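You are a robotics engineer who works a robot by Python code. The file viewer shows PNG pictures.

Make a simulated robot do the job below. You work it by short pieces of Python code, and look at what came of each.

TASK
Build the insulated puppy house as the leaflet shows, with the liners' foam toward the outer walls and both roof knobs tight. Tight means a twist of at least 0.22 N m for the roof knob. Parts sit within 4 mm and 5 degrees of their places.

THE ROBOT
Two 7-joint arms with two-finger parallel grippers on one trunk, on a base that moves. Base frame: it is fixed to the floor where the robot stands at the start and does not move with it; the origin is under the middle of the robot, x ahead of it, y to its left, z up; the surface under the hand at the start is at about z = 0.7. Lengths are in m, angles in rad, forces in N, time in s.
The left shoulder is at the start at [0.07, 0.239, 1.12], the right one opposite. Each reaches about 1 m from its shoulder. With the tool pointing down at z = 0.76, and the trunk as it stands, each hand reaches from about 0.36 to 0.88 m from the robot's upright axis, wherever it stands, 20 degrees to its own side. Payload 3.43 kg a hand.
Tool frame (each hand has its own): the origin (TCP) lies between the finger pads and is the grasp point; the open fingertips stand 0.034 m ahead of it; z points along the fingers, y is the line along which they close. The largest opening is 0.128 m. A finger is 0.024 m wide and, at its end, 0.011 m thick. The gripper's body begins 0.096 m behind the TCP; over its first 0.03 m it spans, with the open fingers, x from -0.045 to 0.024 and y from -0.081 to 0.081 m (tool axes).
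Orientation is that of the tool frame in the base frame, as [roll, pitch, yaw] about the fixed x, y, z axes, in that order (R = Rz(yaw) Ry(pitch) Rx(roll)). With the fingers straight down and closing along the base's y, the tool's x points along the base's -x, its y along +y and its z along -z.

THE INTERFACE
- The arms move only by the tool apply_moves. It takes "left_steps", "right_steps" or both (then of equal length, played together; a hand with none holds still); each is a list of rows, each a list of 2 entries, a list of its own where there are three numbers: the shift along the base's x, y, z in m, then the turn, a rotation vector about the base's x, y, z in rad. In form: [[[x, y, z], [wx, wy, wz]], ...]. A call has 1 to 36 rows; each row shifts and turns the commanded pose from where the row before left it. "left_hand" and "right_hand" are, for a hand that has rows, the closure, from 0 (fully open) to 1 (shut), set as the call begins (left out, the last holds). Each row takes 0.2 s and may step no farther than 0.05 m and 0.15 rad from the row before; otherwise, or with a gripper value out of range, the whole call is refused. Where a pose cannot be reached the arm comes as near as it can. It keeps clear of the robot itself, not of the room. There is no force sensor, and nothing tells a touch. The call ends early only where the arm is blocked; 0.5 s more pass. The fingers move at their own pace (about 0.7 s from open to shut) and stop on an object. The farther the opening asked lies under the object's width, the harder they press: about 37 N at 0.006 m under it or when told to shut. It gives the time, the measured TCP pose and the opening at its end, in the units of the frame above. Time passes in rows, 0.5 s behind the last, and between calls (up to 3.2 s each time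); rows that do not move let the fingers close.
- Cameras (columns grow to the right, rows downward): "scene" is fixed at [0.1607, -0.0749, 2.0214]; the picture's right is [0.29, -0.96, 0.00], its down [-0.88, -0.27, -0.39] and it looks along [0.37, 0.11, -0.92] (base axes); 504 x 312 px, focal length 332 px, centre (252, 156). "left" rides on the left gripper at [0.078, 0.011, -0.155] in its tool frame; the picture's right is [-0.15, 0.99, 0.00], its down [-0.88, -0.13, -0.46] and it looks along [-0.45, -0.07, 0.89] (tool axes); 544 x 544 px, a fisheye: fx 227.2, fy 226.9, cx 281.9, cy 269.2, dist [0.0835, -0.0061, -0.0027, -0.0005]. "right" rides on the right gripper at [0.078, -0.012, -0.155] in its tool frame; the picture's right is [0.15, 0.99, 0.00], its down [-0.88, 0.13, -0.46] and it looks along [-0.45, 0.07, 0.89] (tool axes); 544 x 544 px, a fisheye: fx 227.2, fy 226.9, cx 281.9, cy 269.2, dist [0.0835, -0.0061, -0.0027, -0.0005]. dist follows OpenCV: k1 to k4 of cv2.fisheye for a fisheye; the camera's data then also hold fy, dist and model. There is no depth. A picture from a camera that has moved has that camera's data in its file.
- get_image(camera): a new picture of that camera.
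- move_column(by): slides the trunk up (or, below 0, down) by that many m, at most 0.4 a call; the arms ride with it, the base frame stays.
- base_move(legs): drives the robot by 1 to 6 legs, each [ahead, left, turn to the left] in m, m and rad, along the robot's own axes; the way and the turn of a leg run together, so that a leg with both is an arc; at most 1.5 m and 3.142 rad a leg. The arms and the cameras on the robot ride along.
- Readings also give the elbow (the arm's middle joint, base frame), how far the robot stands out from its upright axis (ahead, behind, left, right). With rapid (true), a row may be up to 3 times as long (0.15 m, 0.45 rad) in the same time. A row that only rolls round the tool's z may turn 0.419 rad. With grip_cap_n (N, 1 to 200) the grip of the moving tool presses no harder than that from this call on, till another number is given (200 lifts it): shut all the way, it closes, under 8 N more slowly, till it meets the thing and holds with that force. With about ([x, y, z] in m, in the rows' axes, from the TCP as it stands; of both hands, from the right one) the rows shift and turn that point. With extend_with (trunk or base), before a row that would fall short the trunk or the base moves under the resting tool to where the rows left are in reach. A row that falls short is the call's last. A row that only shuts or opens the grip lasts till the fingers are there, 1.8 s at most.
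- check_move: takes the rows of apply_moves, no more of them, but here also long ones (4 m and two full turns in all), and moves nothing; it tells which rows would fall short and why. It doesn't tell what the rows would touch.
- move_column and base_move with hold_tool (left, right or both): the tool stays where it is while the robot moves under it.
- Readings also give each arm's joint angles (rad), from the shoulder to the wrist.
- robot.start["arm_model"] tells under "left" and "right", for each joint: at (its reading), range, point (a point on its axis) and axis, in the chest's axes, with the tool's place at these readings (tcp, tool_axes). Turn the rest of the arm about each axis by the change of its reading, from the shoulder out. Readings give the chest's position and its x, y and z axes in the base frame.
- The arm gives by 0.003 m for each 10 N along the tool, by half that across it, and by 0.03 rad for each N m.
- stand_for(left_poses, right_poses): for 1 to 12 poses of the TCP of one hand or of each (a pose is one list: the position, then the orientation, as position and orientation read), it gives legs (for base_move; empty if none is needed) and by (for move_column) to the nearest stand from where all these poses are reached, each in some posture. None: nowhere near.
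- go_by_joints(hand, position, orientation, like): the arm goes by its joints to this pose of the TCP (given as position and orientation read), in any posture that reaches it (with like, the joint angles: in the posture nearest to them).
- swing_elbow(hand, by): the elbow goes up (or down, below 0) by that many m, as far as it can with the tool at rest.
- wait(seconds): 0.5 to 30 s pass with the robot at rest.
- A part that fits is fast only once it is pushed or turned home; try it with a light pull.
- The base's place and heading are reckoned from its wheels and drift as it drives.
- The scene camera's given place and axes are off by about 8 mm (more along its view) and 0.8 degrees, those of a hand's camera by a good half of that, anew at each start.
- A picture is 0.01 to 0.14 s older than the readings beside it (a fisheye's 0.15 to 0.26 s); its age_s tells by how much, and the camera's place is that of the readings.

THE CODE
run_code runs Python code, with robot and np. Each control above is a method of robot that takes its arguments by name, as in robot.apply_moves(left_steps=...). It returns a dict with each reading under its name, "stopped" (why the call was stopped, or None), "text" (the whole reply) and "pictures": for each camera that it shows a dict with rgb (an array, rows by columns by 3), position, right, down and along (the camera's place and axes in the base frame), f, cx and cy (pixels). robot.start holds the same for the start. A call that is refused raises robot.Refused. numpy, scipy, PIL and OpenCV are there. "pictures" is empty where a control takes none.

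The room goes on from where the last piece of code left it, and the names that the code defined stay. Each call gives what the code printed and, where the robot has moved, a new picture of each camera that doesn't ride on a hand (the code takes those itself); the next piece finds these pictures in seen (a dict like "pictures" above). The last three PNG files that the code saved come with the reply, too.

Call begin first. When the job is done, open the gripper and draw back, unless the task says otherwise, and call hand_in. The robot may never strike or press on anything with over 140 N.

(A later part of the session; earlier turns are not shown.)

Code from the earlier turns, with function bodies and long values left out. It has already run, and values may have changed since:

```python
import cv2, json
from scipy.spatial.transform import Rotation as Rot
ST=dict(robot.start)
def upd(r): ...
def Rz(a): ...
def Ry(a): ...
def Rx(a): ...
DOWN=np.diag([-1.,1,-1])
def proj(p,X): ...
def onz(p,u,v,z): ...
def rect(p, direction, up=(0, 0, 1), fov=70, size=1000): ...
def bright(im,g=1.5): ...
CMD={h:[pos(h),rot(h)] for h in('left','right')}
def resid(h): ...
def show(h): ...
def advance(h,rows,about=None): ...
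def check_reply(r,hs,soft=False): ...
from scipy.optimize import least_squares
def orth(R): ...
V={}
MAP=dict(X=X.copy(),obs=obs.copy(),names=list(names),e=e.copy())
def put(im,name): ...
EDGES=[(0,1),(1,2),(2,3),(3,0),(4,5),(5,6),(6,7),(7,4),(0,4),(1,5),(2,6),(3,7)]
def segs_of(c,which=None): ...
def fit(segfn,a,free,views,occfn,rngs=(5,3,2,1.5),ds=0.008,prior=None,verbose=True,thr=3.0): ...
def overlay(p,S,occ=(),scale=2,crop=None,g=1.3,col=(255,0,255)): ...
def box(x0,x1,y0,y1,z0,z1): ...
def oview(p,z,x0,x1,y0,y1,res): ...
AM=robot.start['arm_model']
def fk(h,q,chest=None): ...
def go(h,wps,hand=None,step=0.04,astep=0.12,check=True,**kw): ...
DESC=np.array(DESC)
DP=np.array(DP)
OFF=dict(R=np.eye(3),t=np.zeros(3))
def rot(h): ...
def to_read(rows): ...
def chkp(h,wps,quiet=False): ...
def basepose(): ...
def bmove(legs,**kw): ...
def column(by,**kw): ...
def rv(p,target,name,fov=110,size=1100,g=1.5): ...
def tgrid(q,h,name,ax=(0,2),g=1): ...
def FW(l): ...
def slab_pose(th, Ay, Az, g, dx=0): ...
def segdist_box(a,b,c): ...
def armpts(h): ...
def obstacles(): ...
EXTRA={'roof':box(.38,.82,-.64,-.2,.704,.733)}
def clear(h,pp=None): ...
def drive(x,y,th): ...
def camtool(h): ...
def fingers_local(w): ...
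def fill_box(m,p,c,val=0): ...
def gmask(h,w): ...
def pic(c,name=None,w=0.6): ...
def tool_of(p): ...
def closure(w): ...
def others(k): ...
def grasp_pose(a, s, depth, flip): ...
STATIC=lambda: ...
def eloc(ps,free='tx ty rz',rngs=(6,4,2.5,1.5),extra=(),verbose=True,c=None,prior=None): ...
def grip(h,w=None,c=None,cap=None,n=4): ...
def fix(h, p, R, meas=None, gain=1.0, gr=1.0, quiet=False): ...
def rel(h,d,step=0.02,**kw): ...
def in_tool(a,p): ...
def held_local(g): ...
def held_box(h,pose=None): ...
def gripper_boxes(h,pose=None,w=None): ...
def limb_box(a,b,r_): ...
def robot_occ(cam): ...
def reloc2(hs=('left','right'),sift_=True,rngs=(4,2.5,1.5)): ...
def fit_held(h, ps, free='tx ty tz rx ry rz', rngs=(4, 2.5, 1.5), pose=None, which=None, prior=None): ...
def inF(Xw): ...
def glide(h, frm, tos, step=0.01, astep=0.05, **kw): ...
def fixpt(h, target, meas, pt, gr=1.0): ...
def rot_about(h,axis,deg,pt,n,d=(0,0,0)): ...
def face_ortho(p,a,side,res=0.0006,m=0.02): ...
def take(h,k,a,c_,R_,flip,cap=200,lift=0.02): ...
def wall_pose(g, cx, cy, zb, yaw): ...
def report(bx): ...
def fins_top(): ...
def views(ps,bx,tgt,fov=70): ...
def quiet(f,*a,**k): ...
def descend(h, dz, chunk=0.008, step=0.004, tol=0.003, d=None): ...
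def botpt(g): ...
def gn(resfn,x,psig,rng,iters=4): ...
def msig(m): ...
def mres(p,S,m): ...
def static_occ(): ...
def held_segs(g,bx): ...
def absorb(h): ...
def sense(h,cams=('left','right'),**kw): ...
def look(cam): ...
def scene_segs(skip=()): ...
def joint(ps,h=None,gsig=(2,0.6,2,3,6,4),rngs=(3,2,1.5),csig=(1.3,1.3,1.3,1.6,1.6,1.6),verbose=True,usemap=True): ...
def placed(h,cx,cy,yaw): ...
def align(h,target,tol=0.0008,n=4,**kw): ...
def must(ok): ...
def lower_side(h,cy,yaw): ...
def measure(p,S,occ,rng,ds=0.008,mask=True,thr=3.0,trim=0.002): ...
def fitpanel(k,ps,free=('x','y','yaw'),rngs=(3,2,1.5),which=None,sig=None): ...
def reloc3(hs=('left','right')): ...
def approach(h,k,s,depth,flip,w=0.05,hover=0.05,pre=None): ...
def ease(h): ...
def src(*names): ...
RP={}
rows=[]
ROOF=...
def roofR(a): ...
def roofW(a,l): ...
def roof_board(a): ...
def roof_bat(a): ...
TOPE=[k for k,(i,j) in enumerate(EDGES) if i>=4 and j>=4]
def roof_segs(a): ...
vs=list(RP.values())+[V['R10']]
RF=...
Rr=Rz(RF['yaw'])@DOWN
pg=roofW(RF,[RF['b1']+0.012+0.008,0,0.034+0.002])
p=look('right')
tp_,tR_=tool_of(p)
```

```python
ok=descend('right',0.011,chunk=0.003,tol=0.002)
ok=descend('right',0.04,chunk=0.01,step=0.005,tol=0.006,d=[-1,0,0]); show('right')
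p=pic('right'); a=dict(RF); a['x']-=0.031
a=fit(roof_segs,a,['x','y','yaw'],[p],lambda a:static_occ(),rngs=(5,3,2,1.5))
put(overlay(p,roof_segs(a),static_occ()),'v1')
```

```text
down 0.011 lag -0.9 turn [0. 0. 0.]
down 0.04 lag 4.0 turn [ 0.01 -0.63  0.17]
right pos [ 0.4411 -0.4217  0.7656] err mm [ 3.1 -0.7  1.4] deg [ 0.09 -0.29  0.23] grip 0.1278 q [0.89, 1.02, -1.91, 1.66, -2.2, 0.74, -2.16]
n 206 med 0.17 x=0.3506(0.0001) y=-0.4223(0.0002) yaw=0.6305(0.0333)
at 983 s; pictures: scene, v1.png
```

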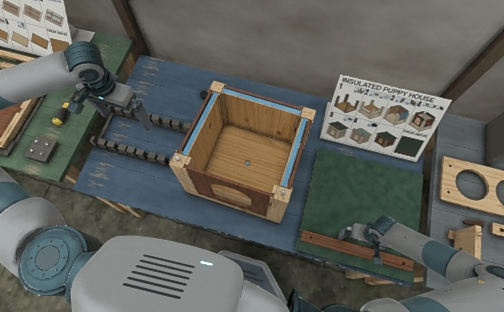

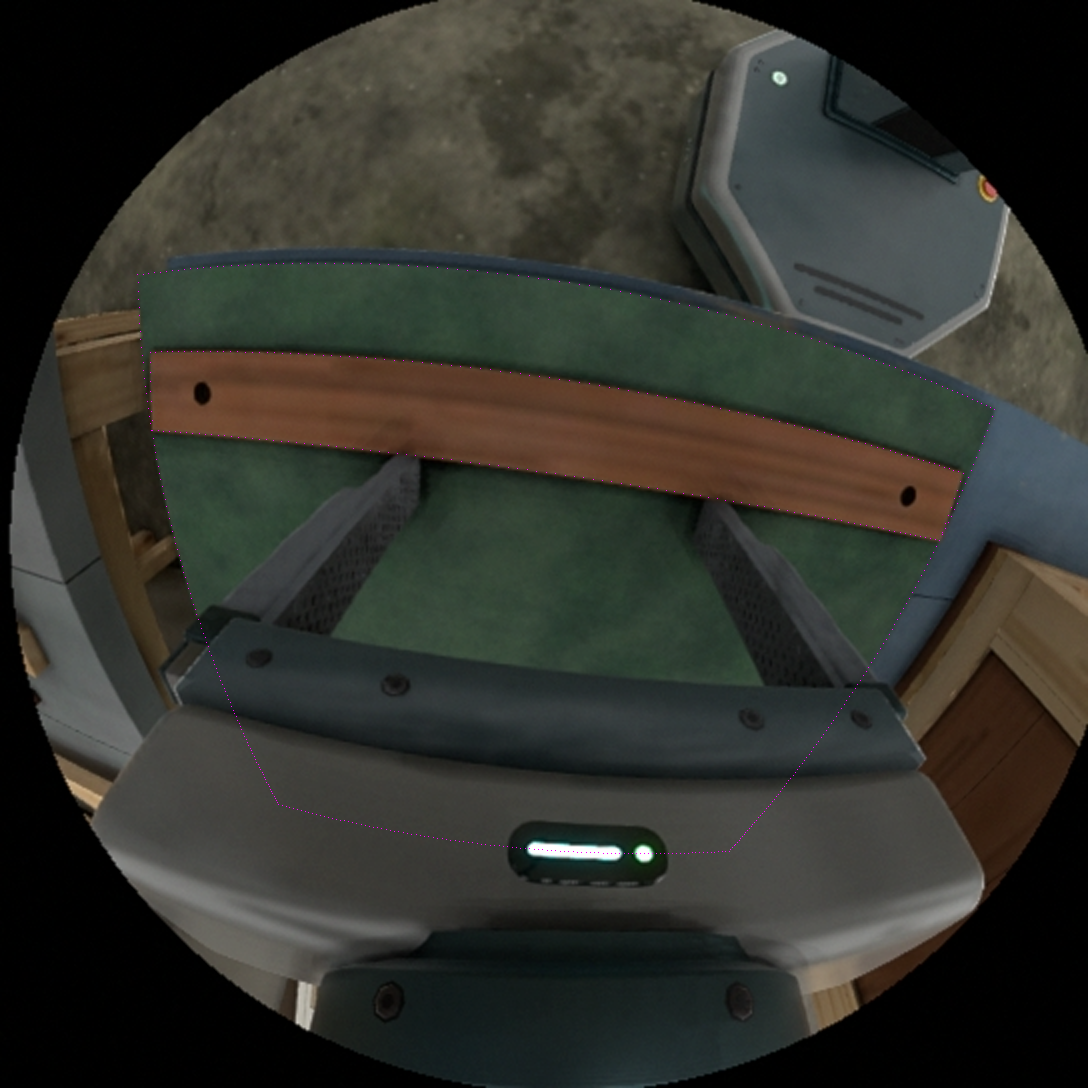

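```python
ok=descend('right',0.105,chunk=0.035,step=0.006,tol=0.006,d=[-1,0,0]); show('right')
rel('right',[0.008,0,0],step=0.004,quiet=True); rel('right',[0,0,0.08])
p=pic('right'); a['x']-=0.105
RF2=fit(roof_segs,a,['x','y','yaw'],[p],lambda a:static_occ(),rngs=(5,3,2,1.5))
put(overlay(p,roof_segs(RF2),static_occ()),'v1')
print(MAP.keys() if isinstance(MAP,dict) else type(MAP)); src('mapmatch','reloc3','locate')
```

```text
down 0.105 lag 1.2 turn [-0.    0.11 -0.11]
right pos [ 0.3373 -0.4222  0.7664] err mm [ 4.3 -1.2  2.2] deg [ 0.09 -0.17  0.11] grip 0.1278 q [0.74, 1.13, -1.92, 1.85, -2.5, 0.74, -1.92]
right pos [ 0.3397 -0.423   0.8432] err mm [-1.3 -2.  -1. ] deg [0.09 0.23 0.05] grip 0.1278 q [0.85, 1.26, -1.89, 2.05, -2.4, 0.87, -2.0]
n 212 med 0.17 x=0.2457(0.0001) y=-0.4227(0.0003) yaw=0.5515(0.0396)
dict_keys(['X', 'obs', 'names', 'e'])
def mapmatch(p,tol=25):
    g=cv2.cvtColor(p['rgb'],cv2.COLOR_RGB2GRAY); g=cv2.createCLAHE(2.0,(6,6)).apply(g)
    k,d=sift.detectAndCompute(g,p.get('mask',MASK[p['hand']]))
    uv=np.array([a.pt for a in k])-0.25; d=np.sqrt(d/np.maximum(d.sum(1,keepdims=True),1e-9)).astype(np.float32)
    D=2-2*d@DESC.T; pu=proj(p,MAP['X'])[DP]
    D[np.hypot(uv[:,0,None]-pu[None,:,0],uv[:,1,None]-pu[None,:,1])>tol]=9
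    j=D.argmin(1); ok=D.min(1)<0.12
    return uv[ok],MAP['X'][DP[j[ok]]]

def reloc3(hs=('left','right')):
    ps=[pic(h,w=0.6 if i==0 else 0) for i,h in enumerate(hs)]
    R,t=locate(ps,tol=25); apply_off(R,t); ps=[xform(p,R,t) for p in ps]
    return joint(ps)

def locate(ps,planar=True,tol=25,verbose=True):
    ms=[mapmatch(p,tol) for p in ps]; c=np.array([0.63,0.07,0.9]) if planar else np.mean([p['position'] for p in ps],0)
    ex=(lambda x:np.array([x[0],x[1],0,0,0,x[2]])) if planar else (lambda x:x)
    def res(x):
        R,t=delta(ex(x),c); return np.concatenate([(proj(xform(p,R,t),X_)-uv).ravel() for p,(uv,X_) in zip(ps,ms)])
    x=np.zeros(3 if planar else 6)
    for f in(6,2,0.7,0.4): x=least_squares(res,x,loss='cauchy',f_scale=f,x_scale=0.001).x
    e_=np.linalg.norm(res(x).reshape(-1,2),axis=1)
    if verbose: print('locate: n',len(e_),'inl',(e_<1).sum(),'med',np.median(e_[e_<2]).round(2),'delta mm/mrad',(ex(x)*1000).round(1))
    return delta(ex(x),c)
at 991 s; pictures: scene, v1.png
```

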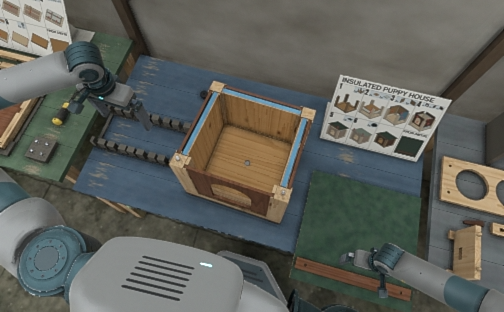

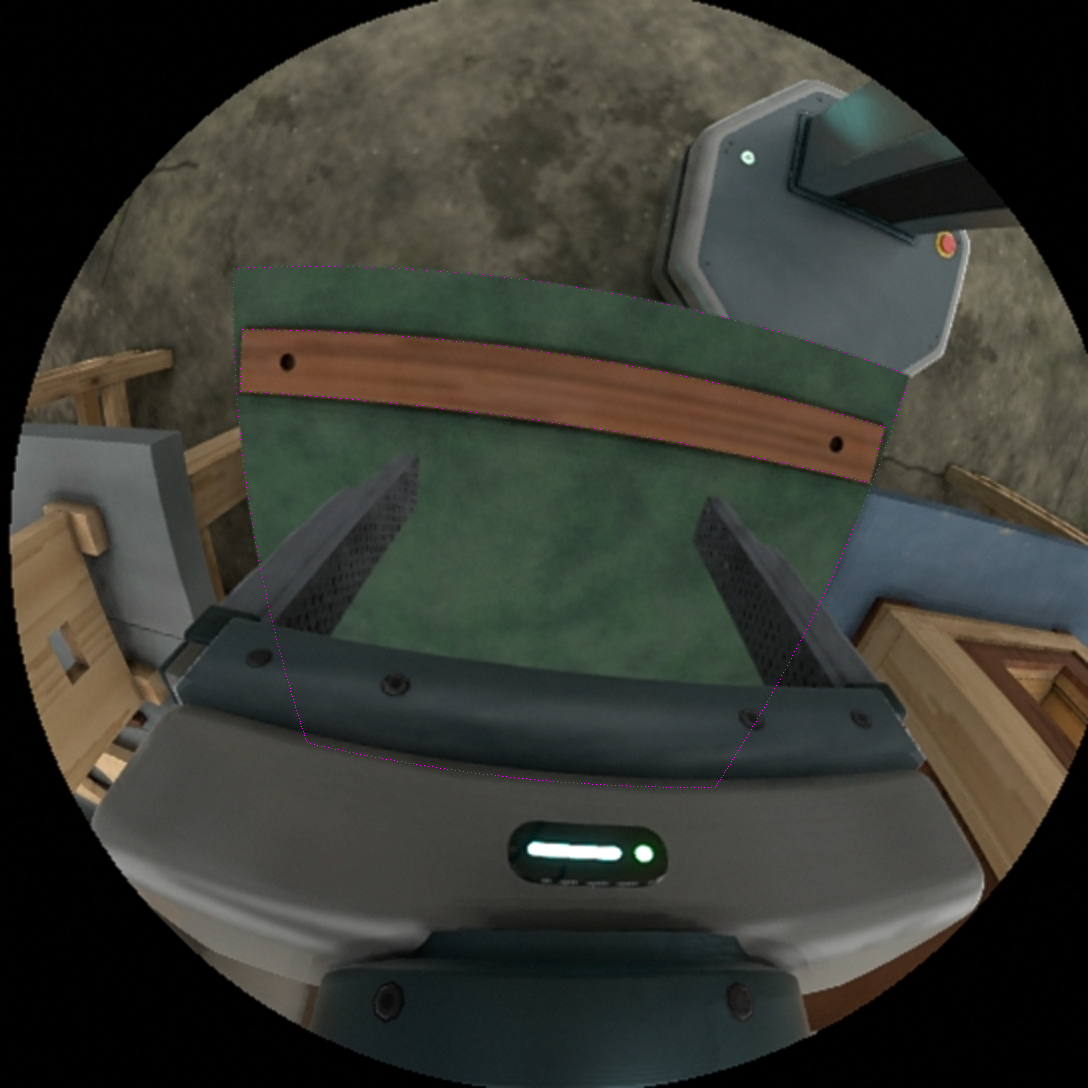

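```python
X_=MAP['X']; onroof=(X_[:,0]>0.36)&(X_[:,0]<0.83)&(X_[:,1]>-0.66)&(X_[:,1]<-0.19)&(X_[:,2]>0.712)&(X_[:,2]<0.76); print(onroof.sum(),len(X_))
keep=~onroof[DP]; DESC=DESC[keep]; DP=DP[keep]
EXTRA['roof']=box(0.245,0.685,-0.645,-0.2,0.704,0.736)
go('right',[((0.36,-0.50,1.0),None),((0.33,-0.62,1.2),Ry(40)@DOWN)]); clear('right')
p=pic('right'); put(bright(p['rgb'],1.3),'v1')
put(oview(p,0,-1.6,0.4,-1.8,0.6,0.003),'v2')
print(robot.start['arm_model']['right'])
```

```text
286 2728
right pos [ 0.3312 -0.6219  1.1981] err mm [ 1.2 -1.9 -1.9] deg [0.42 0.17 0.24] grip 0.1278 q [-0.36, 1.93, -0.15, 1.78, -1.18, 1.69, -3.0]
right elbow [ 0.192 -0.642  1.553] wrist [ 0.482 -0.623  1.379] ['upper 0.405 post0', 'fore 0.537 post0']
{'at': [1.64916, 0.14678, -1.24948, 1.41721, -1.54514, 1.90939, -1.85441], 'range': [[-1.15192, 2.96706], [-0.40143, 2.56563], [-2.56563, 2.56563], [0.03491, 2.51327], [-2.86234, 2.86234], [-2.00713, 2.00713], [-3.00197, 3.00197]], 'point': [[0.0656, -0.1655, 0.0003], [0.0656, -0.2417, 0.0001], [0.1923, -0.2605, 0.0106], [0.4917, -0.2738, 0.0455], [0.5511, -0.1857, 0.0828], [0.611, 0.0213, 0.1598], [0.6114, 0.0215, 0.1048]], 'axis': [[0.0, -1.0, -0.002], [0.0822, 0.002, -0.9966], [0.9859, -0.1464, 0.081], [-0.124, -0.3143, 0.9412], [0.2619, 0.9045, 0.3365], [-0.96, 0.28, -0.0057], [0.0067, 0.0029, -1.0]], 'slides': [False, False, False, False, False, False, False], 'tcp': [0.6126, 0.022, -0.0762], 'tool_axes': [[-1.0, 0.0002, -0.0067], [0.0001, 1.0, 0.0029], [0.0067, 0.0029, -1.0]]}
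at 997 s; pictures: scene, v1.png, v2.png
```

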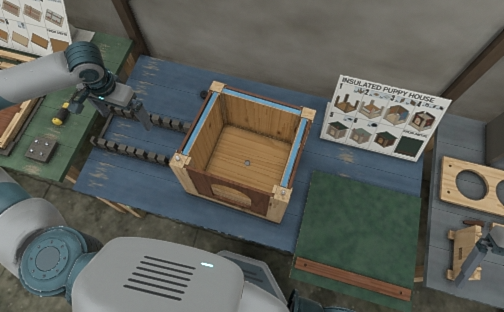

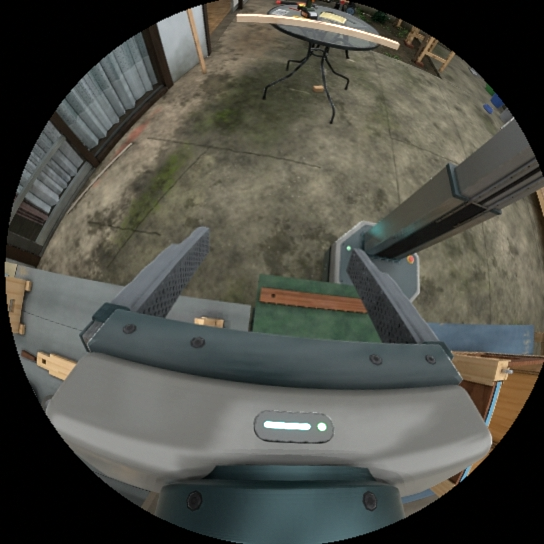

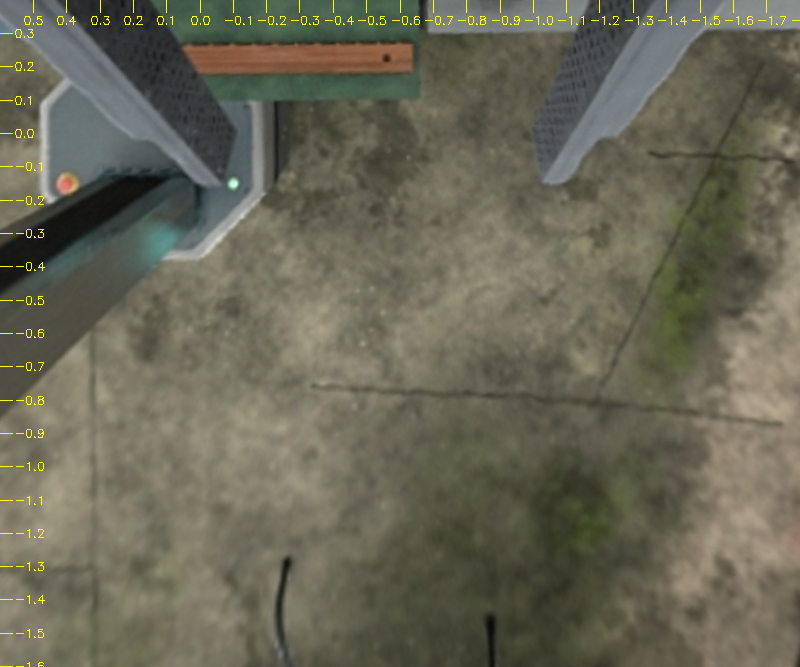

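```python
print(onz(p,238,18,0.73),onz(p,398,45,0.73),onz(p,320,36,0.70))
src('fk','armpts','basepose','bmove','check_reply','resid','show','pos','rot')
print(robot.start['arm_model']['left'])
print(ST.keys())
```

```text
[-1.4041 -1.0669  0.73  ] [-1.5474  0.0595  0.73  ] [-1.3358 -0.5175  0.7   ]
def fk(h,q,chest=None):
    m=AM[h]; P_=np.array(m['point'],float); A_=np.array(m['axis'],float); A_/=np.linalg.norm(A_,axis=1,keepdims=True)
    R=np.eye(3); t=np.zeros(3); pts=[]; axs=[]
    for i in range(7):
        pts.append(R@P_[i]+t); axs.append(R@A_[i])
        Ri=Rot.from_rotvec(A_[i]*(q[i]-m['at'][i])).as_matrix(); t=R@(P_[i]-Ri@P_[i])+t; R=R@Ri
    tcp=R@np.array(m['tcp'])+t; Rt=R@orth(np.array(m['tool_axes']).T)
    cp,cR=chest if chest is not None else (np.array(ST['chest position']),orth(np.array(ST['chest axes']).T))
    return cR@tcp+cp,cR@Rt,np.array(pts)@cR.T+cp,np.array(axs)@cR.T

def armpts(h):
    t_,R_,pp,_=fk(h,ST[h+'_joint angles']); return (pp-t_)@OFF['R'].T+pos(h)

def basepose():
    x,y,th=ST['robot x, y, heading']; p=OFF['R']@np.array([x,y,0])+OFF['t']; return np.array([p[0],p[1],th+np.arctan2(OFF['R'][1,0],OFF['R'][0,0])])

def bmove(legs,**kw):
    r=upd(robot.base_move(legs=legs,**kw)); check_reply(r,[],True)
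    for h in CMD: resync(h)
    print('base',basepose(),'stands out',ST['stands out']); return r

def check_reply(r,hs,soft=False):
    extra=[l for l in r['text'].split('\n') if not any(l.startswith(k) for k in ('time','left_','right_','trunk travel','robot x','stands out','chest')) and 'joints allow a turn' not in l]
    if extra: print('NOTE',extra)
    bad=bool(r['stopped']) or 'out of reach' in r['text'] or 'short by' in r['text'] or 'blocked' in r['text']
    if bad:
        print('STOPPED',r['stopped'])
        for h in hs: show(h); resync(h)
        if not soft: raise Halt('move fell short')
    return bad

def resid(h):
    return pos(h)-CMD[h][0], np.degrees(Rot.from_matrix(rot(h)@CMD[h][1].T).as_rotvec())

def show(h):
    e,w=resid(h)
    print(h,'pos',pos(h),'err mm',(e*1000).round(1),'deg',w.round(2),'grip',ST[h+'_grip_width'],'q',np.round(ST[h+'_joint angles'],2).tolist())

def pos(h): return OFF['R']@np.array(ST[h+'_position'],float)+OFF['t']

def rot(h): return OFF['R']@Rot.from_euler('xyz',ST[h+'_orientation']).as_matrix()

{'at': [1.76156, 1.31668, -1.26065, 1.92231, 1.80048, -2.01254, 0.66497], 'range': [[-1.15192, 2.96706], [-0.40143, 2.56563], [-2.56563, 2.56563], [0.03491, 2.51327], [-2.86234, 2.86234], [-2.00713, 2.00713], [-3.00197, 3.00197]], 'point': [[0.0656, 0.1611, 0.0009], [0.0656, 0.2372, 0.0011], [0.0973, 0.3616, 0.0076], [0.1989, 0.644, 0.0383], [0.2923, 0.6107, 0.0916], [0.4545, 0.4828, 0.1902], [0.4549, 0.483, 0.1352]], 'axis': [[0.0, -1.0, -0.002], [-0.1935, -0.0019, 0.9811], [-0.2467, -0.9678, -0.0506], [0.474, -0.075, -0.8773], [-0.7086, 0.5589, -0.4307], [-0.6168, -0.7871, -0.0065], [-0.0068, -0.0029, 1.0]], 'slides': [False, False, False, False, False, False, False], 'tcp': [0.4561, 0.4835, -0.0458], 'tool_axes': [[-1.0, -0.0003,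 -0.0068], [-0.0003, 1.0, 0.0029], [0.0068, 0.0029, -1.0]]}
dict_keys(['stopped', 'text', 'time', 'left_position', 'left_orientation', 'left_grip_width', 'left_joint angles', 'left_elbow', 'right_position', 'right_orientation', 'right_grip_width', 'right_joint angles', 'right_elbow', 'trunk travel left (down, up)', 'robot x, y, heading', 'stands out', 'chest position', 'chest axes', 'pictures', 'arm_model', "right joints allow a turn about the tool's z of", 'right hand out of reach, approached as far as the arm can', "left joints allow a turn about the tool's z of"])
at 997 s; pictures: none, as the robot has not moved
```

```python
CH0=(np.zeros(3),np.eye(3))
def ik(h,p,R,q0,chest=CH0,w=0.02):
    rg=np.array(AM[h]['range']); mid=rg.mean(1); hw=(rg[:,1]-rg[:,0])/2
    def res(q):
        t_,R_,_,_=fk(h,q,chest); return np.concatenate([(t_-p)*10,Rot.from_matrix(R_@R.T).as_rotvec()*3,w*((q-mid)/hw)**3])
    s=least_squares(res,np.clip(q0,rg[:,0]+1e-3,rg[:,1]-1e-3),bounds=(rg[:,0],rg[:,1]),max_nfev=60)
    return s.x,np.linalg.norm(s.fun[:6]),np.minimum(s.x-rg[:,0],rg[:,1]-s.x).min()
def LEVEL(side,pitch=0,yaw=0):
    # fingers forward, closing upright; camera to the left (side=+1) or right (-1); pitch>0: fingers down
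    x=np.array([0,side,0.]); z=np.array([1.,0,0]); return Rz(yaw)@Ry(pitch)@np.stack([x,np.cross(z,x),z],1)
rng_=np.random.default_rng(0)
for h,sy in(('left',1),('right',-1)):
  for side in(1,-1):
    sols=[]
    for i in range(14):
        rg=np.array(AM[h]['range']); q0=rng_.uniform(rg[:,0],rg[:,1])
        q,e,m=ik(h,np.array([0.72,0.11*sy,-0.22]),LEVEL(side,-6),q0)
        if e<0.005 and not any(np.abs(q-s[0]).max()<0.3 for s in sols): sols.append((q,m))
    for q,m in sorted(sols,key=lambda s:-s[1]): print(h,side,q.round(2),'margin %.2f'%m,'elbow',fk(h,q,CH0)[2][3].round(2))
show('left'); show('right')
```

```text
left 1 [ 0.74  0.49 -1.17  1.9  -0.74 -1.19 -0.13] margin 0.61 elbow [ 0.34  0.41 -0.28]
left 1 [ 0.35  0.16 -0.54  1.9  -0.74 -0.76 -0.68] margin 0.56 elbow [ 0.24  0.29 -0.39]
left 1 [ 1.19  0.53 -1.77  1.9   2.56  1.49 -2.88] margin 0.12 elbow [ 0.42  0.43 -0.15]
left -1 [ 0.5   0.35 -0.81  1.9   2.36  0.96 -0.4 ] margin 0.50 elbow [ 0.28  0.36 -0.35]
left -1 [ 0.37  0.2  -0.59  1.9  -0.76 -0.79  2.52] margin 0.49 elbow [ 0.25  0.3  -0.38]
left -1 [ 0.27  0.01 -0.37  1.9  -0.66 -0.62  2.21] margin 0.41 elbow [ 0.21  0.23 -0.4 ]
left -1 [ 1.32  0.5  -1.95  1.9  -0.51 -1.57 -2.76] margin 0.25 elbow [ 0.44  0.42 -0.11]
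right 1 [ 0.5   0.34 -0.81  1.9   2.36  0.96 -0.41] margin 0.50 elbow [ 0.28 -0.36 -0.35]
right 1 [ 0.29  0.05 -0.42  1.9  -0.69 -0.66  2.28] margin 0.45 elbow [ 0.22 -0.25 -0.4 ]
right -1 [ 0.72  0.48 -1.13  1.9  -0.75 -1.17 -0.16] margin 0.61 elbow [ 0.34 -0.41 -0.29]
right -1 [ 0.48  0.32 -0.77  1.9  -0.78 -0.94 -0.44] margin 0.61 elbow [ 0.28 -0.35 -0.36]
right -1 [ 0.32  0.1  -0.48  1.9   2.42  0.7   2.36] margin 0.45 elbow [ 0.23 -0.27 -0.4 ]
left pos [0.5003 0.3989 1.1992] err mm [ 0.3 -1.1 -0.8] deg [ 0.04 -0.32  0.11] grip 0.1277 q [1.55, 1.28, -1.52, 2.18, 1.57, -1.6, 0.86]
right pos [ 0.3314 -0.6223  1.198 ] err mm [ 1.4 -2.3 -2. ] deg [0.38 0.05 0.05] grip 0.1278 q [-0.36, 1.94, -0.15, 1.78, -1.19, 1.69, -3.0]
at 997 s; pictures: none, as the robot has not moved
```

```python
go('right',[((0.45,-0.45,1.2),Rz(-40)@DOWN)])
drive(-0.48,0,0); drive(-0.48,-0.42,0)
def chestW():
    return OFF['R']@np.array(ST['chest position'])+OFF['t'], OFF['R']@orth(np.array(ST['chest axes']).T)
def gbj(h,p,R,like=None):
    pr=OFF['R'].T@(np.array(p)-OFF['t']); e=Rot.from_matrix(OFF['R'].T@R).as_euler('xyz')
    kw={} if like is None else dict(like=[float(v) for v in like])
    r=upd(robot.go_by_joints(hand=h,position=pr.tolist(),orientation=e.tolist(),**kw)); print(r['stopped'],r['text'][:300]); CMD[h]=[np.array(p,float),R.copy()]; show(h); return r
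QL=[0.74,0.49,-1.17,1.9,-0.74,-1.19,-0.13]
c,cR=chestW(); print(c)
try: gbj('left',c+[0.66,0.2,-0.2],LEVEL(1,0),QL)
except robot.Refused as e: print('L refused',e)
try: gbj('right',c+[0.66,-0.2,-0.2],LEVEL(-1,0),QL)
except robot.Refused as e: print('R refused',e)
```

```text
right pos [ 0.4503 -0.4528  1.199 ] err mm [ 0.3 -2.8 -1. ] deg [0.06 0.02 0.03] grip 0.1278 q [-0.35, 2.04, 0.04, 2.24, -1.4, 1.04, -1.73]
base [-0.4767 -0.0011  0.006 ] stands out [0.518, 0.299, 0.714, 0.709]
base [-0.4798 -0.4224  0.002 ] stands out [0.516, 0.299, 0.713, 0.711]
[-0.4774 -0.4249  1.4296]
None time: 1010.2
left_position: [0.179, -0.2296, 1.2295]
left_orientation: [1.573, -0.006, 1.547]
left_grip_width: 0.1277
left_joint angles: [1.182, 0.796, -1.721, 2.218, -0.499, -1.478, 0.164]
left_elbow: [-0.1129, 0.1008, 1.3005]
right_position: [-0.0813, -0.8759, 1.1986]
right_orientation: [3.14, -0.
left pos [ 0.1823 -0.2236  1.2295] err mm [-0.3  1.3 -0.1] deg [ 0.34  0.13 -0.22] grip 0.1277 q [1.18, 0.8, -1.72, 2.22, -0.5, -1.48, 0.16]
None time: 1015.0
left_position: [0.1801, -0.2313, 1.2297]
left_orientation: [1.573, -0.004, 1.547]
left_grip_width: 0.1277
left_joint angles: [1.18, 0.796, -1.721, 2.218, -0.503, -1.48, 0.164]
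left_elbow: [-0.1125, 0.0992, 1.303]
right_position: [0.1722, -0.6304, 1.2304]
right_orientation: [-1.576, 0.0,
right pos [ 0.1835 -0.6245  1.2304] err mm [0.9 0.5 0.8] deg [ 0.    0.3  -0.18] grip 0.1278 q [1.16, 0.81, -1.7, 2.23, -0.5, -1.48, 0.16]
at 1015 s; pictures: scene
```

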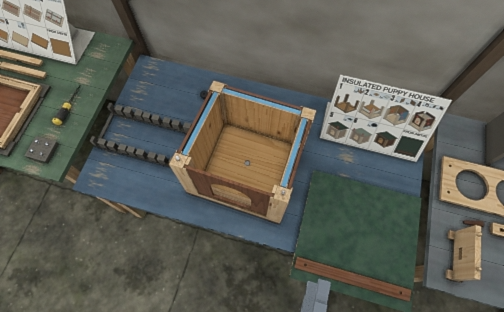

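```python
HS=('left','right')
def run2(rows,hand=None,soft=False,**kw):
    n=len(rows['left']); r=None
    for i in range(0,n,36):
        a={h+'_steps':to_read(rows[h][i:i+36]) for h in HS}
        if hand is not None: a.update({h+'_hand':hand for h in HS})
        r=upd(robot.apply_moves(**a,**kw))
        for h in HS: advance(h,rows[h][i:i+36])
        r['bad']=check_reply(r,list(HS),soft)
        if r['bad']: break
    return r
def go2(T,step=0.03,astep=0.08,hand=None,quiet=False,**kw):
    n=1
    for h in HS:
        n=max(n,int(np.ceil(np.linalg.norm(T[h][0]-CMD[h][0])/step)),int(np.ceil(Rot.from_matrix(T[h][1]@CMD[h][1].T).magnitude()/astep)))
    rows={h:[[((T[h][0]-CMD[h][0])/n).tolist(),(Rot.from_matrix(T[h][1]@CMD[h][1].T).as_rotvec()/n).tolist()]]*n for h in HS}
    r=run2(rows,hand,**kw)
    if not quiet:
        for h in HS: show(h)
    return r
def rel2(d,**kw): return go2({h:(CMD[h][0]+np.array(d,float),CMD[h][1]) for h in HS},**kw)
def rigid2(d,w,pt,step=0.01,astep=0.02,quiet=False,**kw):
    # both hands as one body: turn by w about pt, shift by d
    d=np.array(d,float); w=np.array(w,float); n=max(1,int(np.ceil(np.linalg.norm(d)/step)),int(np.ceil(np.linalg.norm(w)/astep))); rows={}
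    for h in HS:
        p0=CMD[h][0]; P_=[pt+Rot.from_rotvec(w*i/n).as_matrix()@(p0-pt)+d*i/n for i in range(n+1)]
        rows[h]=[[(P_[i+1]-P_[i]).tolist(),(w/n).tolist()] for i in range(n)]
    r=run2(rows,**kw)
    if not quiet:
        for h in HS: show(h)
    return r
ps=reloc3()
YC=RF2['y']; SD={'left':1,'right':-1}
go2({h:(np.array([0.165,YC+0.11*SD[h],1.21]),LEVEL(SD[h],0,0.55)) for h in HS},hand=closure(0.06))
column(-0.37)
ps=reloc3()
def vis_roof(ps,a,nm='v1',scale=1.4,crop=None): put(np.hstack([overlay(p,roof_segs(a),static_occ(),scale=scale,crop=crop) for p in ps]),nm)
vis_roof(ps,RF2)
for h in HS: show(h)
```

```text
locate: n 98 inl 86 med 0.39 delta mm/mrad [ 2.8  7.1  0.   0.   0.  -7.6]
joint n 463 [53, 39] med 0.26 [-2.3 -1.1  0.9 -2.3  1.1  3.4] | [-0.3 -0.3 -1.  -2.1  0.6  0.4]
left pos [ 0.1652 -0.3137  1.2096] err mm [ 0.2 -1.  -0.4] deg [0.11 0.24 0.17] grip 0.0596 q [1.11, 0.53, -1.71, 2.16, -0.53, -1.7, 0.07]
right pos [ 0.1648 -0.5317  1.2107] err mm [-0.2  1.   0.7] deg [ 0.11  0.13 -0.2 ] grip 0.0595 q [1.11, 0.61, -1.7, 2.19, -0.54, -1.62, 0.09]
chest [-0.4837, -0.4162, 1.0593] [-0.54, 0.4]
locate: n 119 inl 91 med 0.49 delta mm/mrad [ 3.3 -0.2  0.   0.   0.   0.3]
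joint n 448 [58, 56] med 0.24 [-3.1 -1.6 -0.4 -1.4 -1.6  2.1] | [-0.8 -0.2 -0.2 -0.6 -0.7  0. ]
left pos [ 0.1685 -0.3132  0.8395] err mm [ 0.2  0.1 -0.5] deg [0. 0. 0.] grip 0.0596 q [1.11, 0.53, -1.71, 2.16, -0.53, -1.69, 0.08]
right pos [ 0.1682 -0.5331  0.8413] err mm [ 1.8  0.1 -0.4] deg [0. 0. 0.] grip 0.0595 q [1.11, 0.61, -1.71, 2.19, -0.54, -1.62, 0.1]
at 1023 s; pictures: scene, v1.png
```

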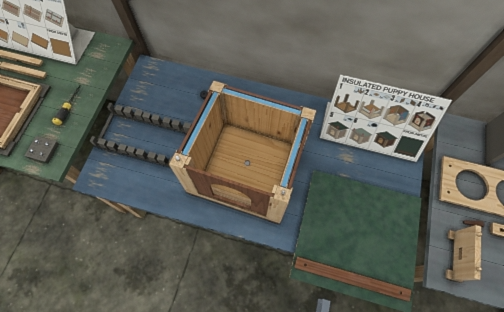

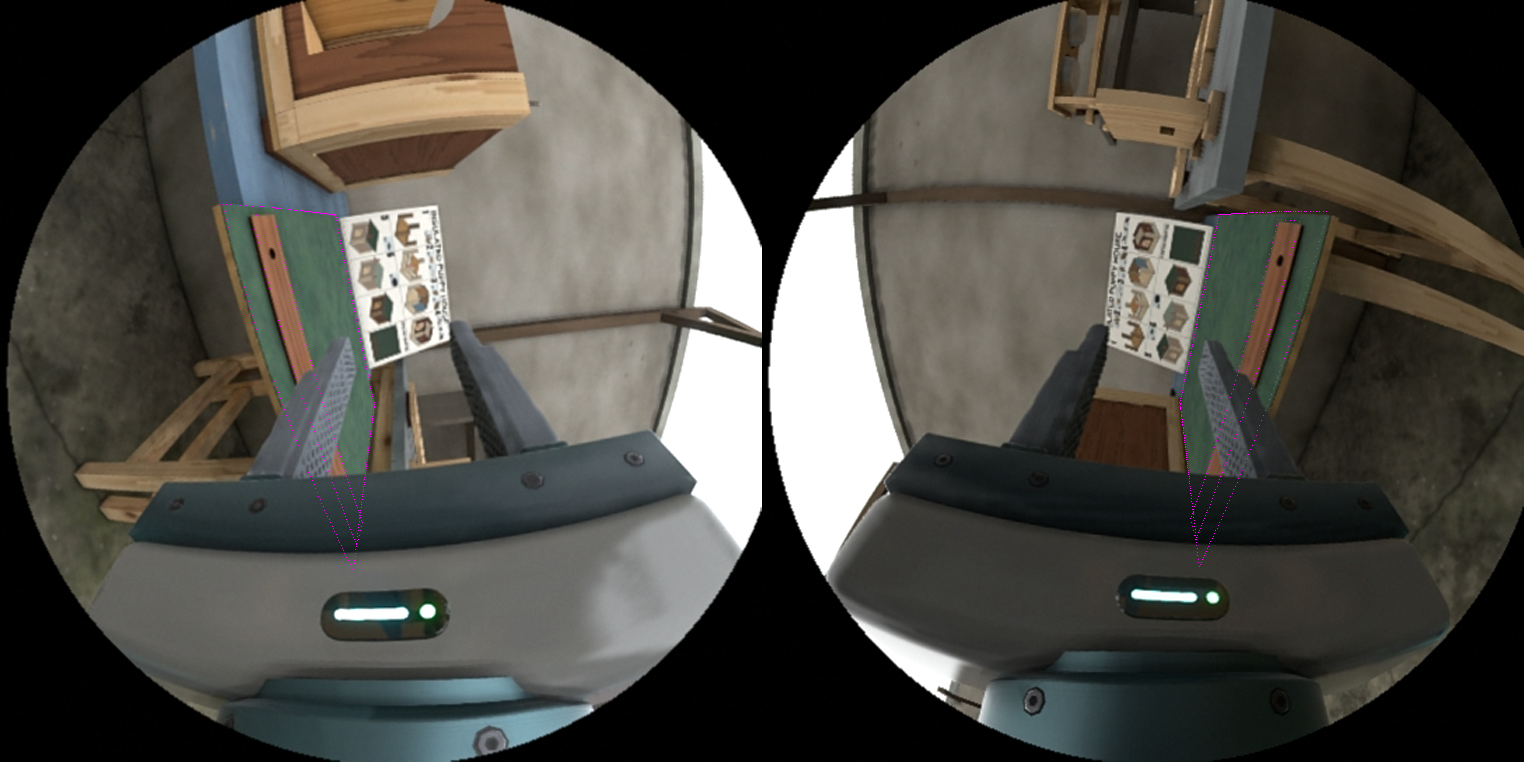

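```python
column(-0.125)
go2({h:(np.array([0.185,YC+0.11*SD[h],0.716]),LEVEL(SD[h],-6,0.55)) for h in HS},hand=closure(0.07))
ps=joint([pic('left'),pic('right',w=0)]); LOW=ps
ims=[]
for p in ps:
    q=rect(p,np.array([0.33,p['position'][1]+(0.0 if 1 else 0),0.715])-p['position'],fov=90,size=1100); 
    ims.append(bright(q['rgb'],1.6)[400:700]); print(p['position'])
put(np.vstack(ims),'v1')
```

```text
chest [-0.4835, -0.4161, 0.9344] [-0.415, 0.525]
left pos [ 0.1864 -0.3131  0.717 ] err mm [ 1.4 -0.5  1. ] deg [-0.29 -0.18 -0.16] grip 0.0696 q [1.1, 0.53, -1.73, 2.07, -0.66, -1.64, 0.13]
right pos [ 0.1854 -0.5319  0.7167] err mm [0.4 0.8 0.7] deg [-0.11 -0.12 -0.07] grip 0.0695 q [1.1, 0.6, -1.73, 2.1, -0.67, -1.58, 0.15]
joint n 265 [18, 19] med 0.28 [-3.  -2.3  0.3  0.9 -2.6  0.7] | [-1.  -0.1 -0.7 -1.2 -0.7  0.1]
[ 0.0345 -0.2452  0.7088]
[ 0.0303 -0.6107  0.7079]
at 1027 s; pictures: scene, v1.png
```

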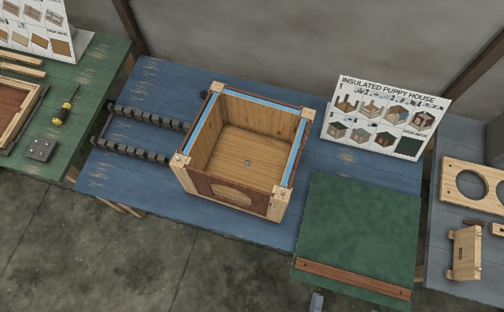

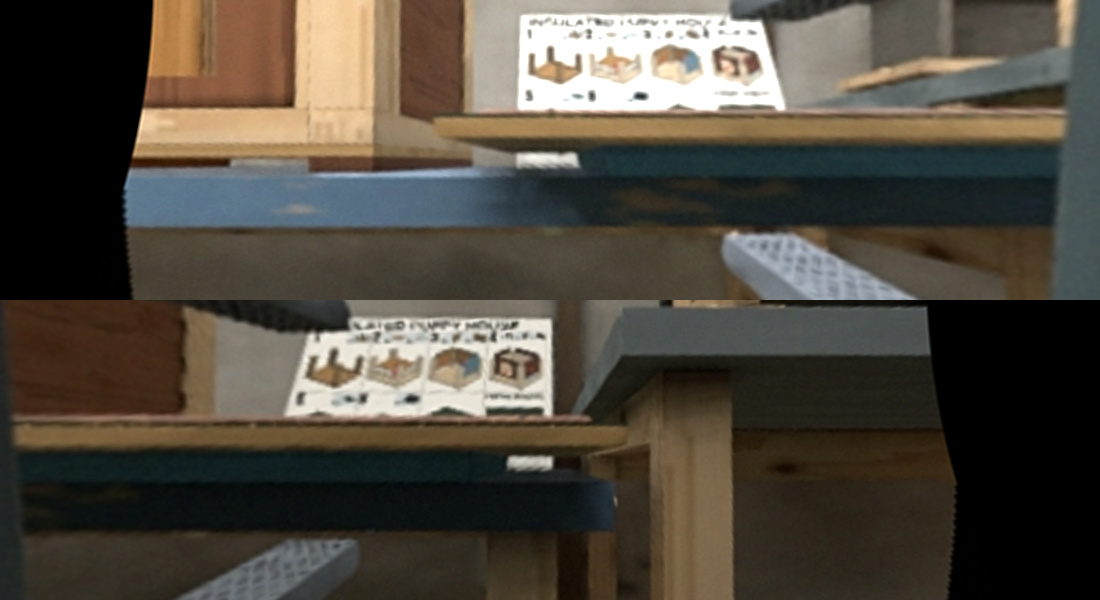

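```python
ims=[];QS=[]
for p,yy in zip(ps,(-0.27,-0.575)):
    q=rect(p,np.array([0.32,yy,0.715])-p['position'],fov=36,size=1100); QS.append(q)
    ims.append(bright(q['rgb'],2.2)[400:700])
put(np.vstack(ims),'v1')
RF2.update(f0=0.075,f1=0.36,fw=0.145,fh=0.015)
def roof_foam(a): return roofW(a,box(a['f0'],a['f1'],-a['fw'],a['fw'],-a['t']-a['fh'],-a['t']))
for q in QS: print((proj(q,roof_foam(RF2))-[0,400]).round(0).tolist(),(proj(q,roof_board(RF2))-[0,400]).round(0).tolist())
```

```text
[[2143.0, 211.0], [1310.0, 200.0], [489.0, 200.0], [591.0, 214.0], [2141.0, 130.0], [1309.0, 157.0], [489.0, 156.0], [591.0, 125.0]] [[3142.0, 115.0], [1386.0, 161.0], [276.0, 159.0], [42.0, 100.0], [3140.0, 60.0], [1386.0, 141.0], [276.0, 138.0], [42.0, 34.0]]
[[506.0, 212.0], [621.0, 202.0], [-181.0, 201.0], [-980.0, 210.0], [506.0, 126.0], [621.0, 158.0], [-181.0, 160.0], [-978.0, 133.0]] [[1024.0, 101.0], [834.0, 161.0], [-255.0, 163.0], [-1906.0, 118.0], [1023.0, 37.0], [834.0, 140.0], [-255.0, 144.0], [-1904.0, 66.0]]
at 1027 s; pictures: v1.png
```

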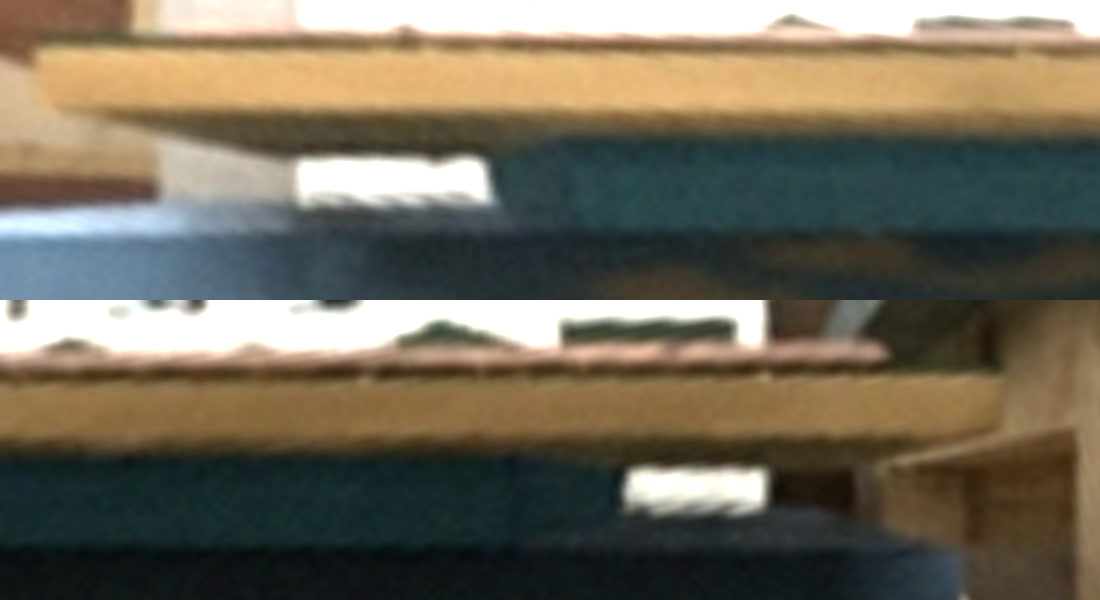

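```python
RF2.update(f0=0.082,t=0.009)
def roof_segs2(a): return np.concatenate([segs_of(roof_board(a),[4,5,6,7,3,8,11]),segs_of(roof_bat(a),TOPE)])
def roof_occ(a): return [roof_board(a),roof_bat(a)]
rel2([0.0,0,0.10],quiet=True)
HI=[pic('left'),pic('right',w=0)]
rel2([0.0,0,-0.05],quiet=True)
MI=[pic('left'),pic('right',w=0)]
RH={}
for i,h in enumerate(HS):
    RH[h]=fit(roof_segs2,RF2,['x','y','z','yaw','pitch','roll'],[HI[i],MI[i]],lambda a:static_occ()+roof_occ(a),rngs=(3,2,1.5),ds=0.004,prior=dict(yaw=0.3,pitch=0.3,roll=0.3))
    print({k:round(RH[h][k]-RF2[k],4) for k in('x','y','z','yaw','pitch','roll')})
put(np.vstack([np.hstack([overlay(P[i],roof_segs2(RH[h]),static_occ()+roof_occ(RH[h]),scale=2.5,crop=(130,90,400,330)) for i,h in enumerate(HS)]) for P in(HI,MI)]),'v1')
```

```text
n 821 med 0.23 x=0.2528(0.0005) y=-0.4192(0.0002) z=0.7259(0.0002) yaw=0.1348(0.0673) pitch=-0.0937(0.0306) roll=-0.1241(0.0444)
{'x': 0.0072, 'y': 0.0035, 'z': -0.0013, 'yaw': -0.4166, 'pitch': -0.0937, 'roll': -0.1241}
n 808 med 0.17 x=0.2468(0.0004) y=-0.4202(0.0002) z=0.7256(0.0001) yaw=0.1922(0.0696) pitch=0.0057(0.0289) roll=0.1380(0.0376)
{'x': 0.0012, 'y': 0.0025, 'z': -0.0017, 'yaw': -0.3593, 'pitch': 0.0057, 'roll': 0.138}
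at 1031 s; pictures: scene, v1.png
```

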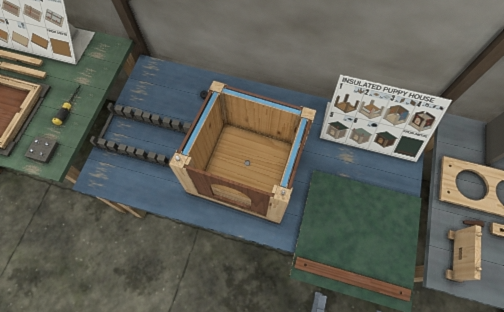

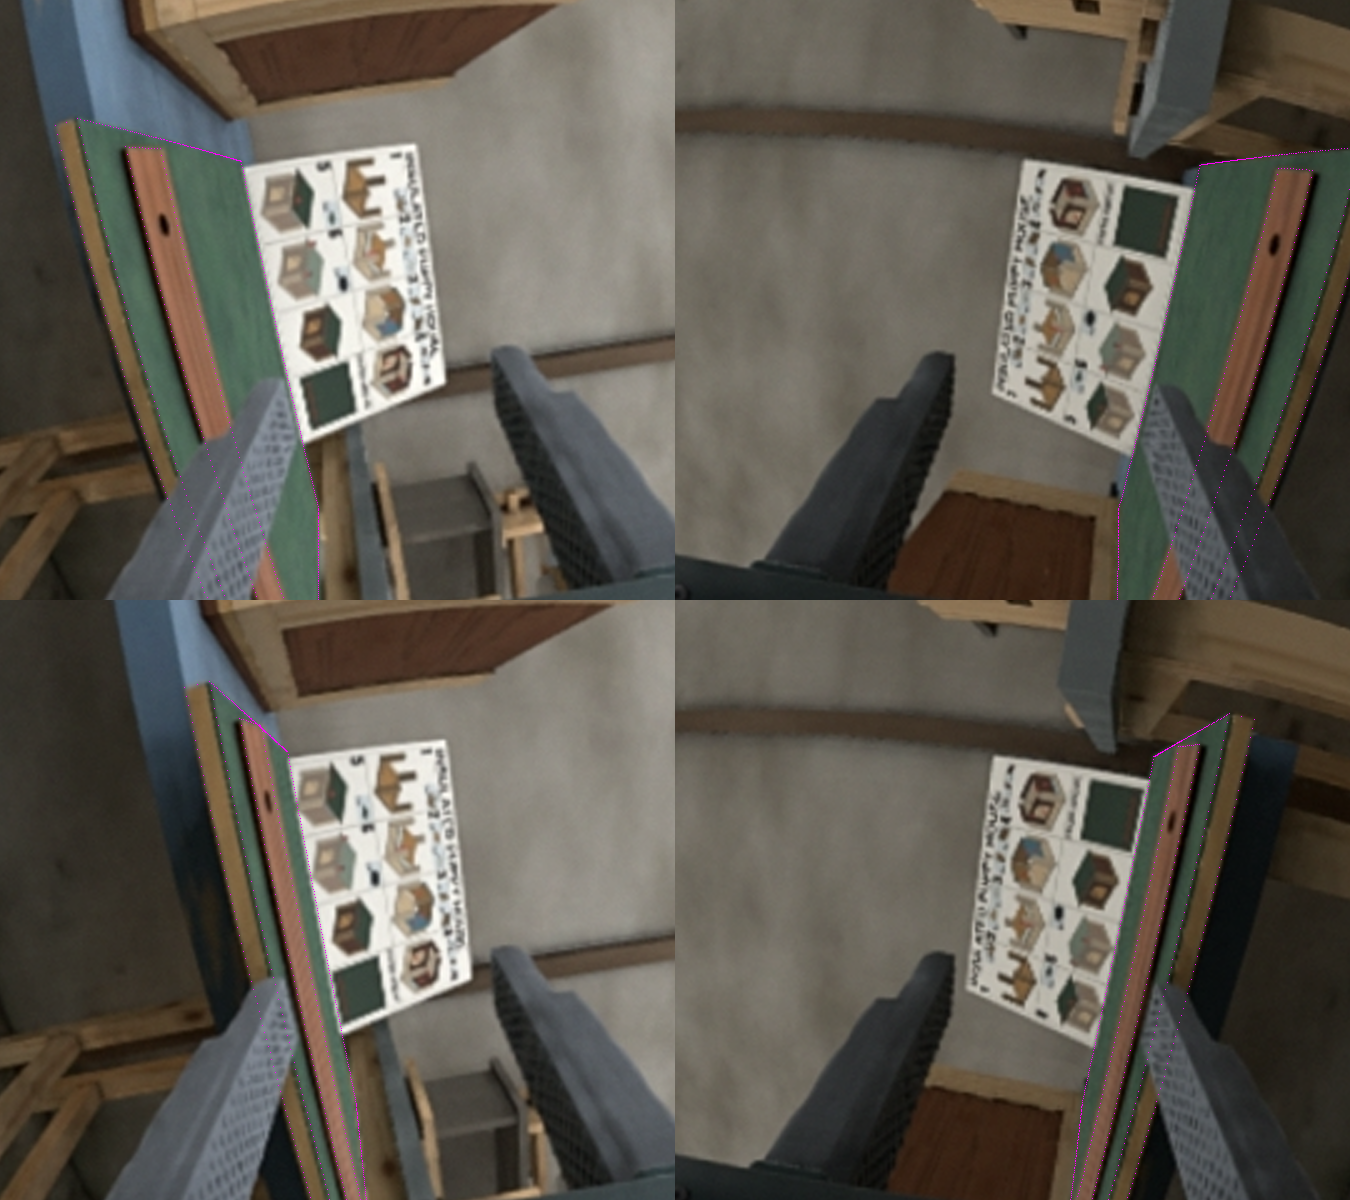

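```python
RJ=fit(roof_segs2,RF2,['x','y','z','yaw'],HI+MI,lambda a:static_occ()+roof_occ(a),rngs=(3,2,1.5),ds=0.004)
GP={}
for h in HS:
    Rg=LEVEL(SD[h],-5.9,RJ['yaw']); tips=[roofW(a_,[0.071,0.11*SD[h],-0.0008]) for a_ in(RH[h],RJ)]; print(h,tips)
    GP[h]=(np.mean(tips,0)-0.034*Rg[:,2],Rg)
go2({h:(GP[h][0]-0.095*GP[h][1][:,2],GP[h][1]) for h in HS},hand=closure(0.044),step=0.02)
go2({h:(GP[h][0]-0.035*GP[h][1][:,2],GP[h][1]) for h in HS},step=0.012)
P1=[pic('left'),pic('right',w=0)]
for i,h in enumerate(HS):
    a=fit(roof_segs2,RH[h],['y','z'],[P1[i]],lambda a:static_occ()+roof_occ(a),rngs=(3,2,1.5),ds=0.004); RH[h]=a
    tp_,tR_=tool_of(P1[i]); print(h,'tip in roof',((tp_+0.034*tR_[:,2]-[a['x'],a['y'],a['z']])@roofR(a)*1000).round(1))
put(np.hstack([overlay(P1[i],roof_segs2(RH[h]),static_occ()+roof_occ(RH[h]),scale=2.5,crop=(160,40,400,400)) for i,h in enumerate(HS)]),'v1')
```

```text
n 1567 med 0.31 x=0.2450(0.0003) y=-0.4194(0.0001) z=0.7263(0.0001) yaw=-0.0082(0.0472)
left [array([ 0.3236, -0.309 ,  0.725 ]), array([ 0.316 , -0.3094,  0.7255])]
right [array([ 0.3182, -0.53  ,  0.7245]), array([ 0.3159, -0.5294,  0.7255])]
left pos [ 0.1928 -0.3085  0.7103] err mm [ 1.3  0.7 -1.7] deg [-0.34 -0.1  -0.06] grip 0.0438 q [1.09, 0.54, -1.72, 2.05, -0.66, -1.6, 0.15]
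right pos [ 0.19   -0.5293  0.712 ] err mm [1.3 0.3 0.3] deg [-0.11 -0.1  -0.02] grip 0.0436 q [1.1, 0.58, -1.73, 2.07, -0.66, -1.58, 0.16]
left pos [ 0.253  -0.3101  0.7189] err mm [ 1.9 -0.9  0.7] deg [-0.17 -0.33 -0.  ] grip 0.0438 q [1.16, 0.52, -1.71, 1.9, -0.59, -1.48, 0.21]
right pos [ 0.249  -0.5288  0.7185] err mm [0.6 0.9 0.6] deg [-0.23  0.01 -0.02] grip 0.0436 q [1.15, 0.56, -1.7, 1.92, -0.6, -1.45, 0.21]
n 152 med 0.31 y=-0.4190(0.0002) z=0.7276(0.0001)
left tip in roof [ 34.  108.4  -6.5]
n 187 med 0.39 y=-0.4203(0.0004) z=0.7266(0.0001)
right tip in roof [  35.6 -109.7   -4.6]
at 1035 s; pictures: scene, v1.png
```

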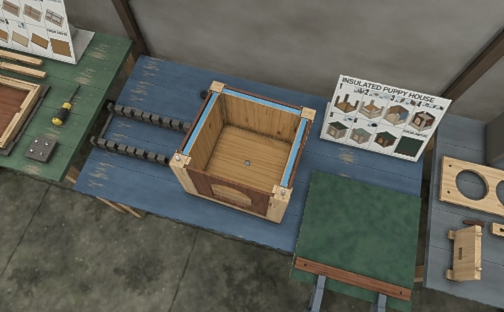

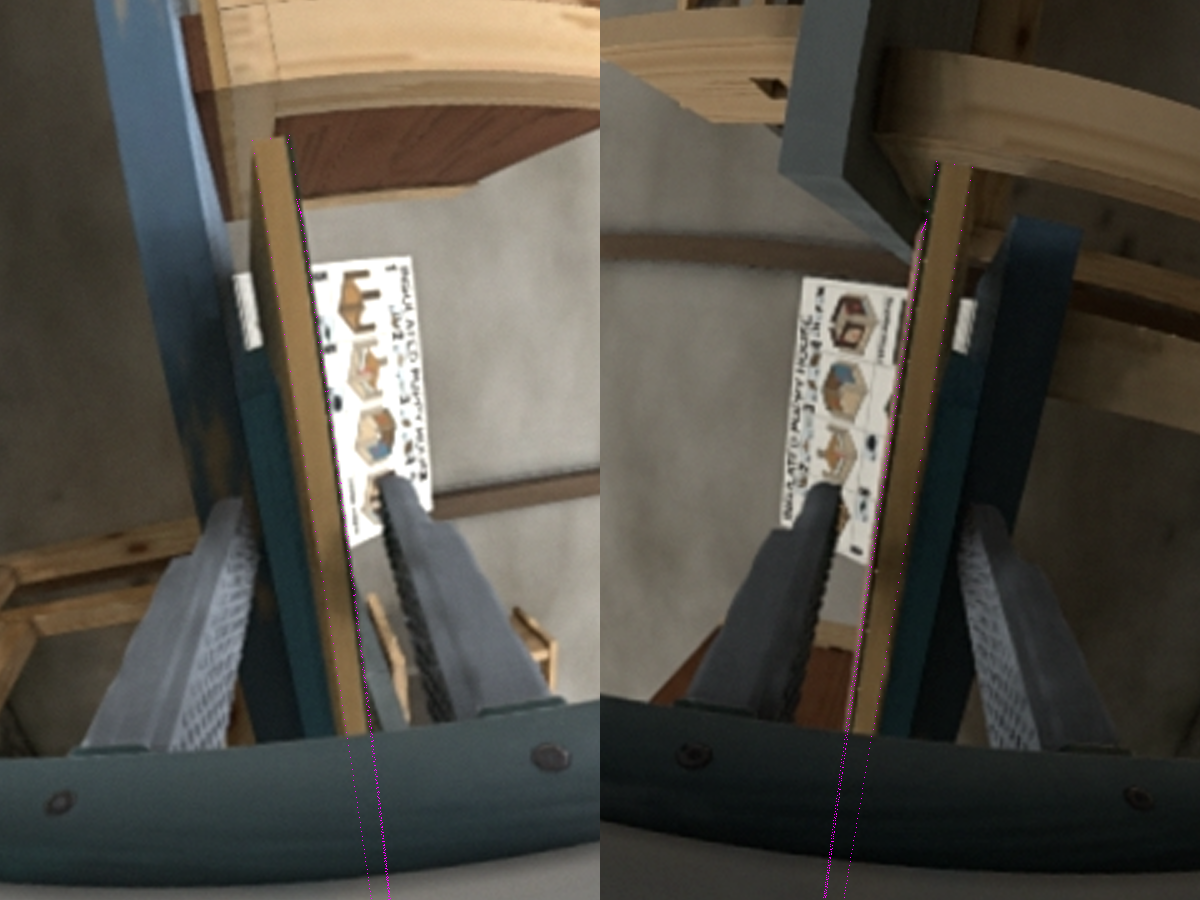

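```python
go2({h:(GP[h][0]+[0,0,0.001 if h=='left' else 0],GP[h][1]) for h in HS},step=0.008)
Z2=lambda n:{h:[[[0,0,0],[0,0,0]]]*n for h in HS}
run2(Z2(3),hand=closure(0.026),grip_cap_n=200)
P2=[pic('left'),pic('right',w=0)]
run2(Z2(5),hand=1)
for h in HS: show(h)
P3=[pic('left'),pic('right',w=0)]
E0={h:resid(h) for h in HS}
put(np.vstack([np.hstack([cv2.resize(bright(P[i]['rgb'],1.5)[60:360,160:400],None,fx=2,fy=2,interpolation=cv2.INTER_CUBIC) for i in(0,1)]) for P in(P2,P3)]),'v1')
```

```text
left pos [ 0.287  -0.3098  0.7218] err mm [ 1.  -0.6 -1. ] deg [-0.17 -0.1  -0.12] grip 0.0438 q [1.17, 0.49, -1.68, 1.79, -0.57, -1.39, 0.23]
right pos [ 0.2841 -0.53    0.7219] err mm [ 0.8 -0.4  0.4] deg [-0.23  0.01 -0.02] grip 0.0436 q [1.18, 0.54, -1.69, 1.82, -0.57, -1.37, 0.24]
left pos [ 0.2877 -0.3101  0.722 ] err mm [ 1.7 -0.9 -0.8] deg [-0.23 -0.33 -0.06] grip 0.0171 q [1.17, 0.5, -1.68, 1.8, -0.57, -1.39, 0.23]
right pos [ 0.2843 -0.5313  0.7226] err mm [ 1.  -1.7  1.1] deg [-0.11  0.01  0.09] grip 0.0168 q [1.18, 0.54, -1.68, 1.82, -0.57, -1.37, 0.24]
at 1040 s; pictures: scene, v1.png
```

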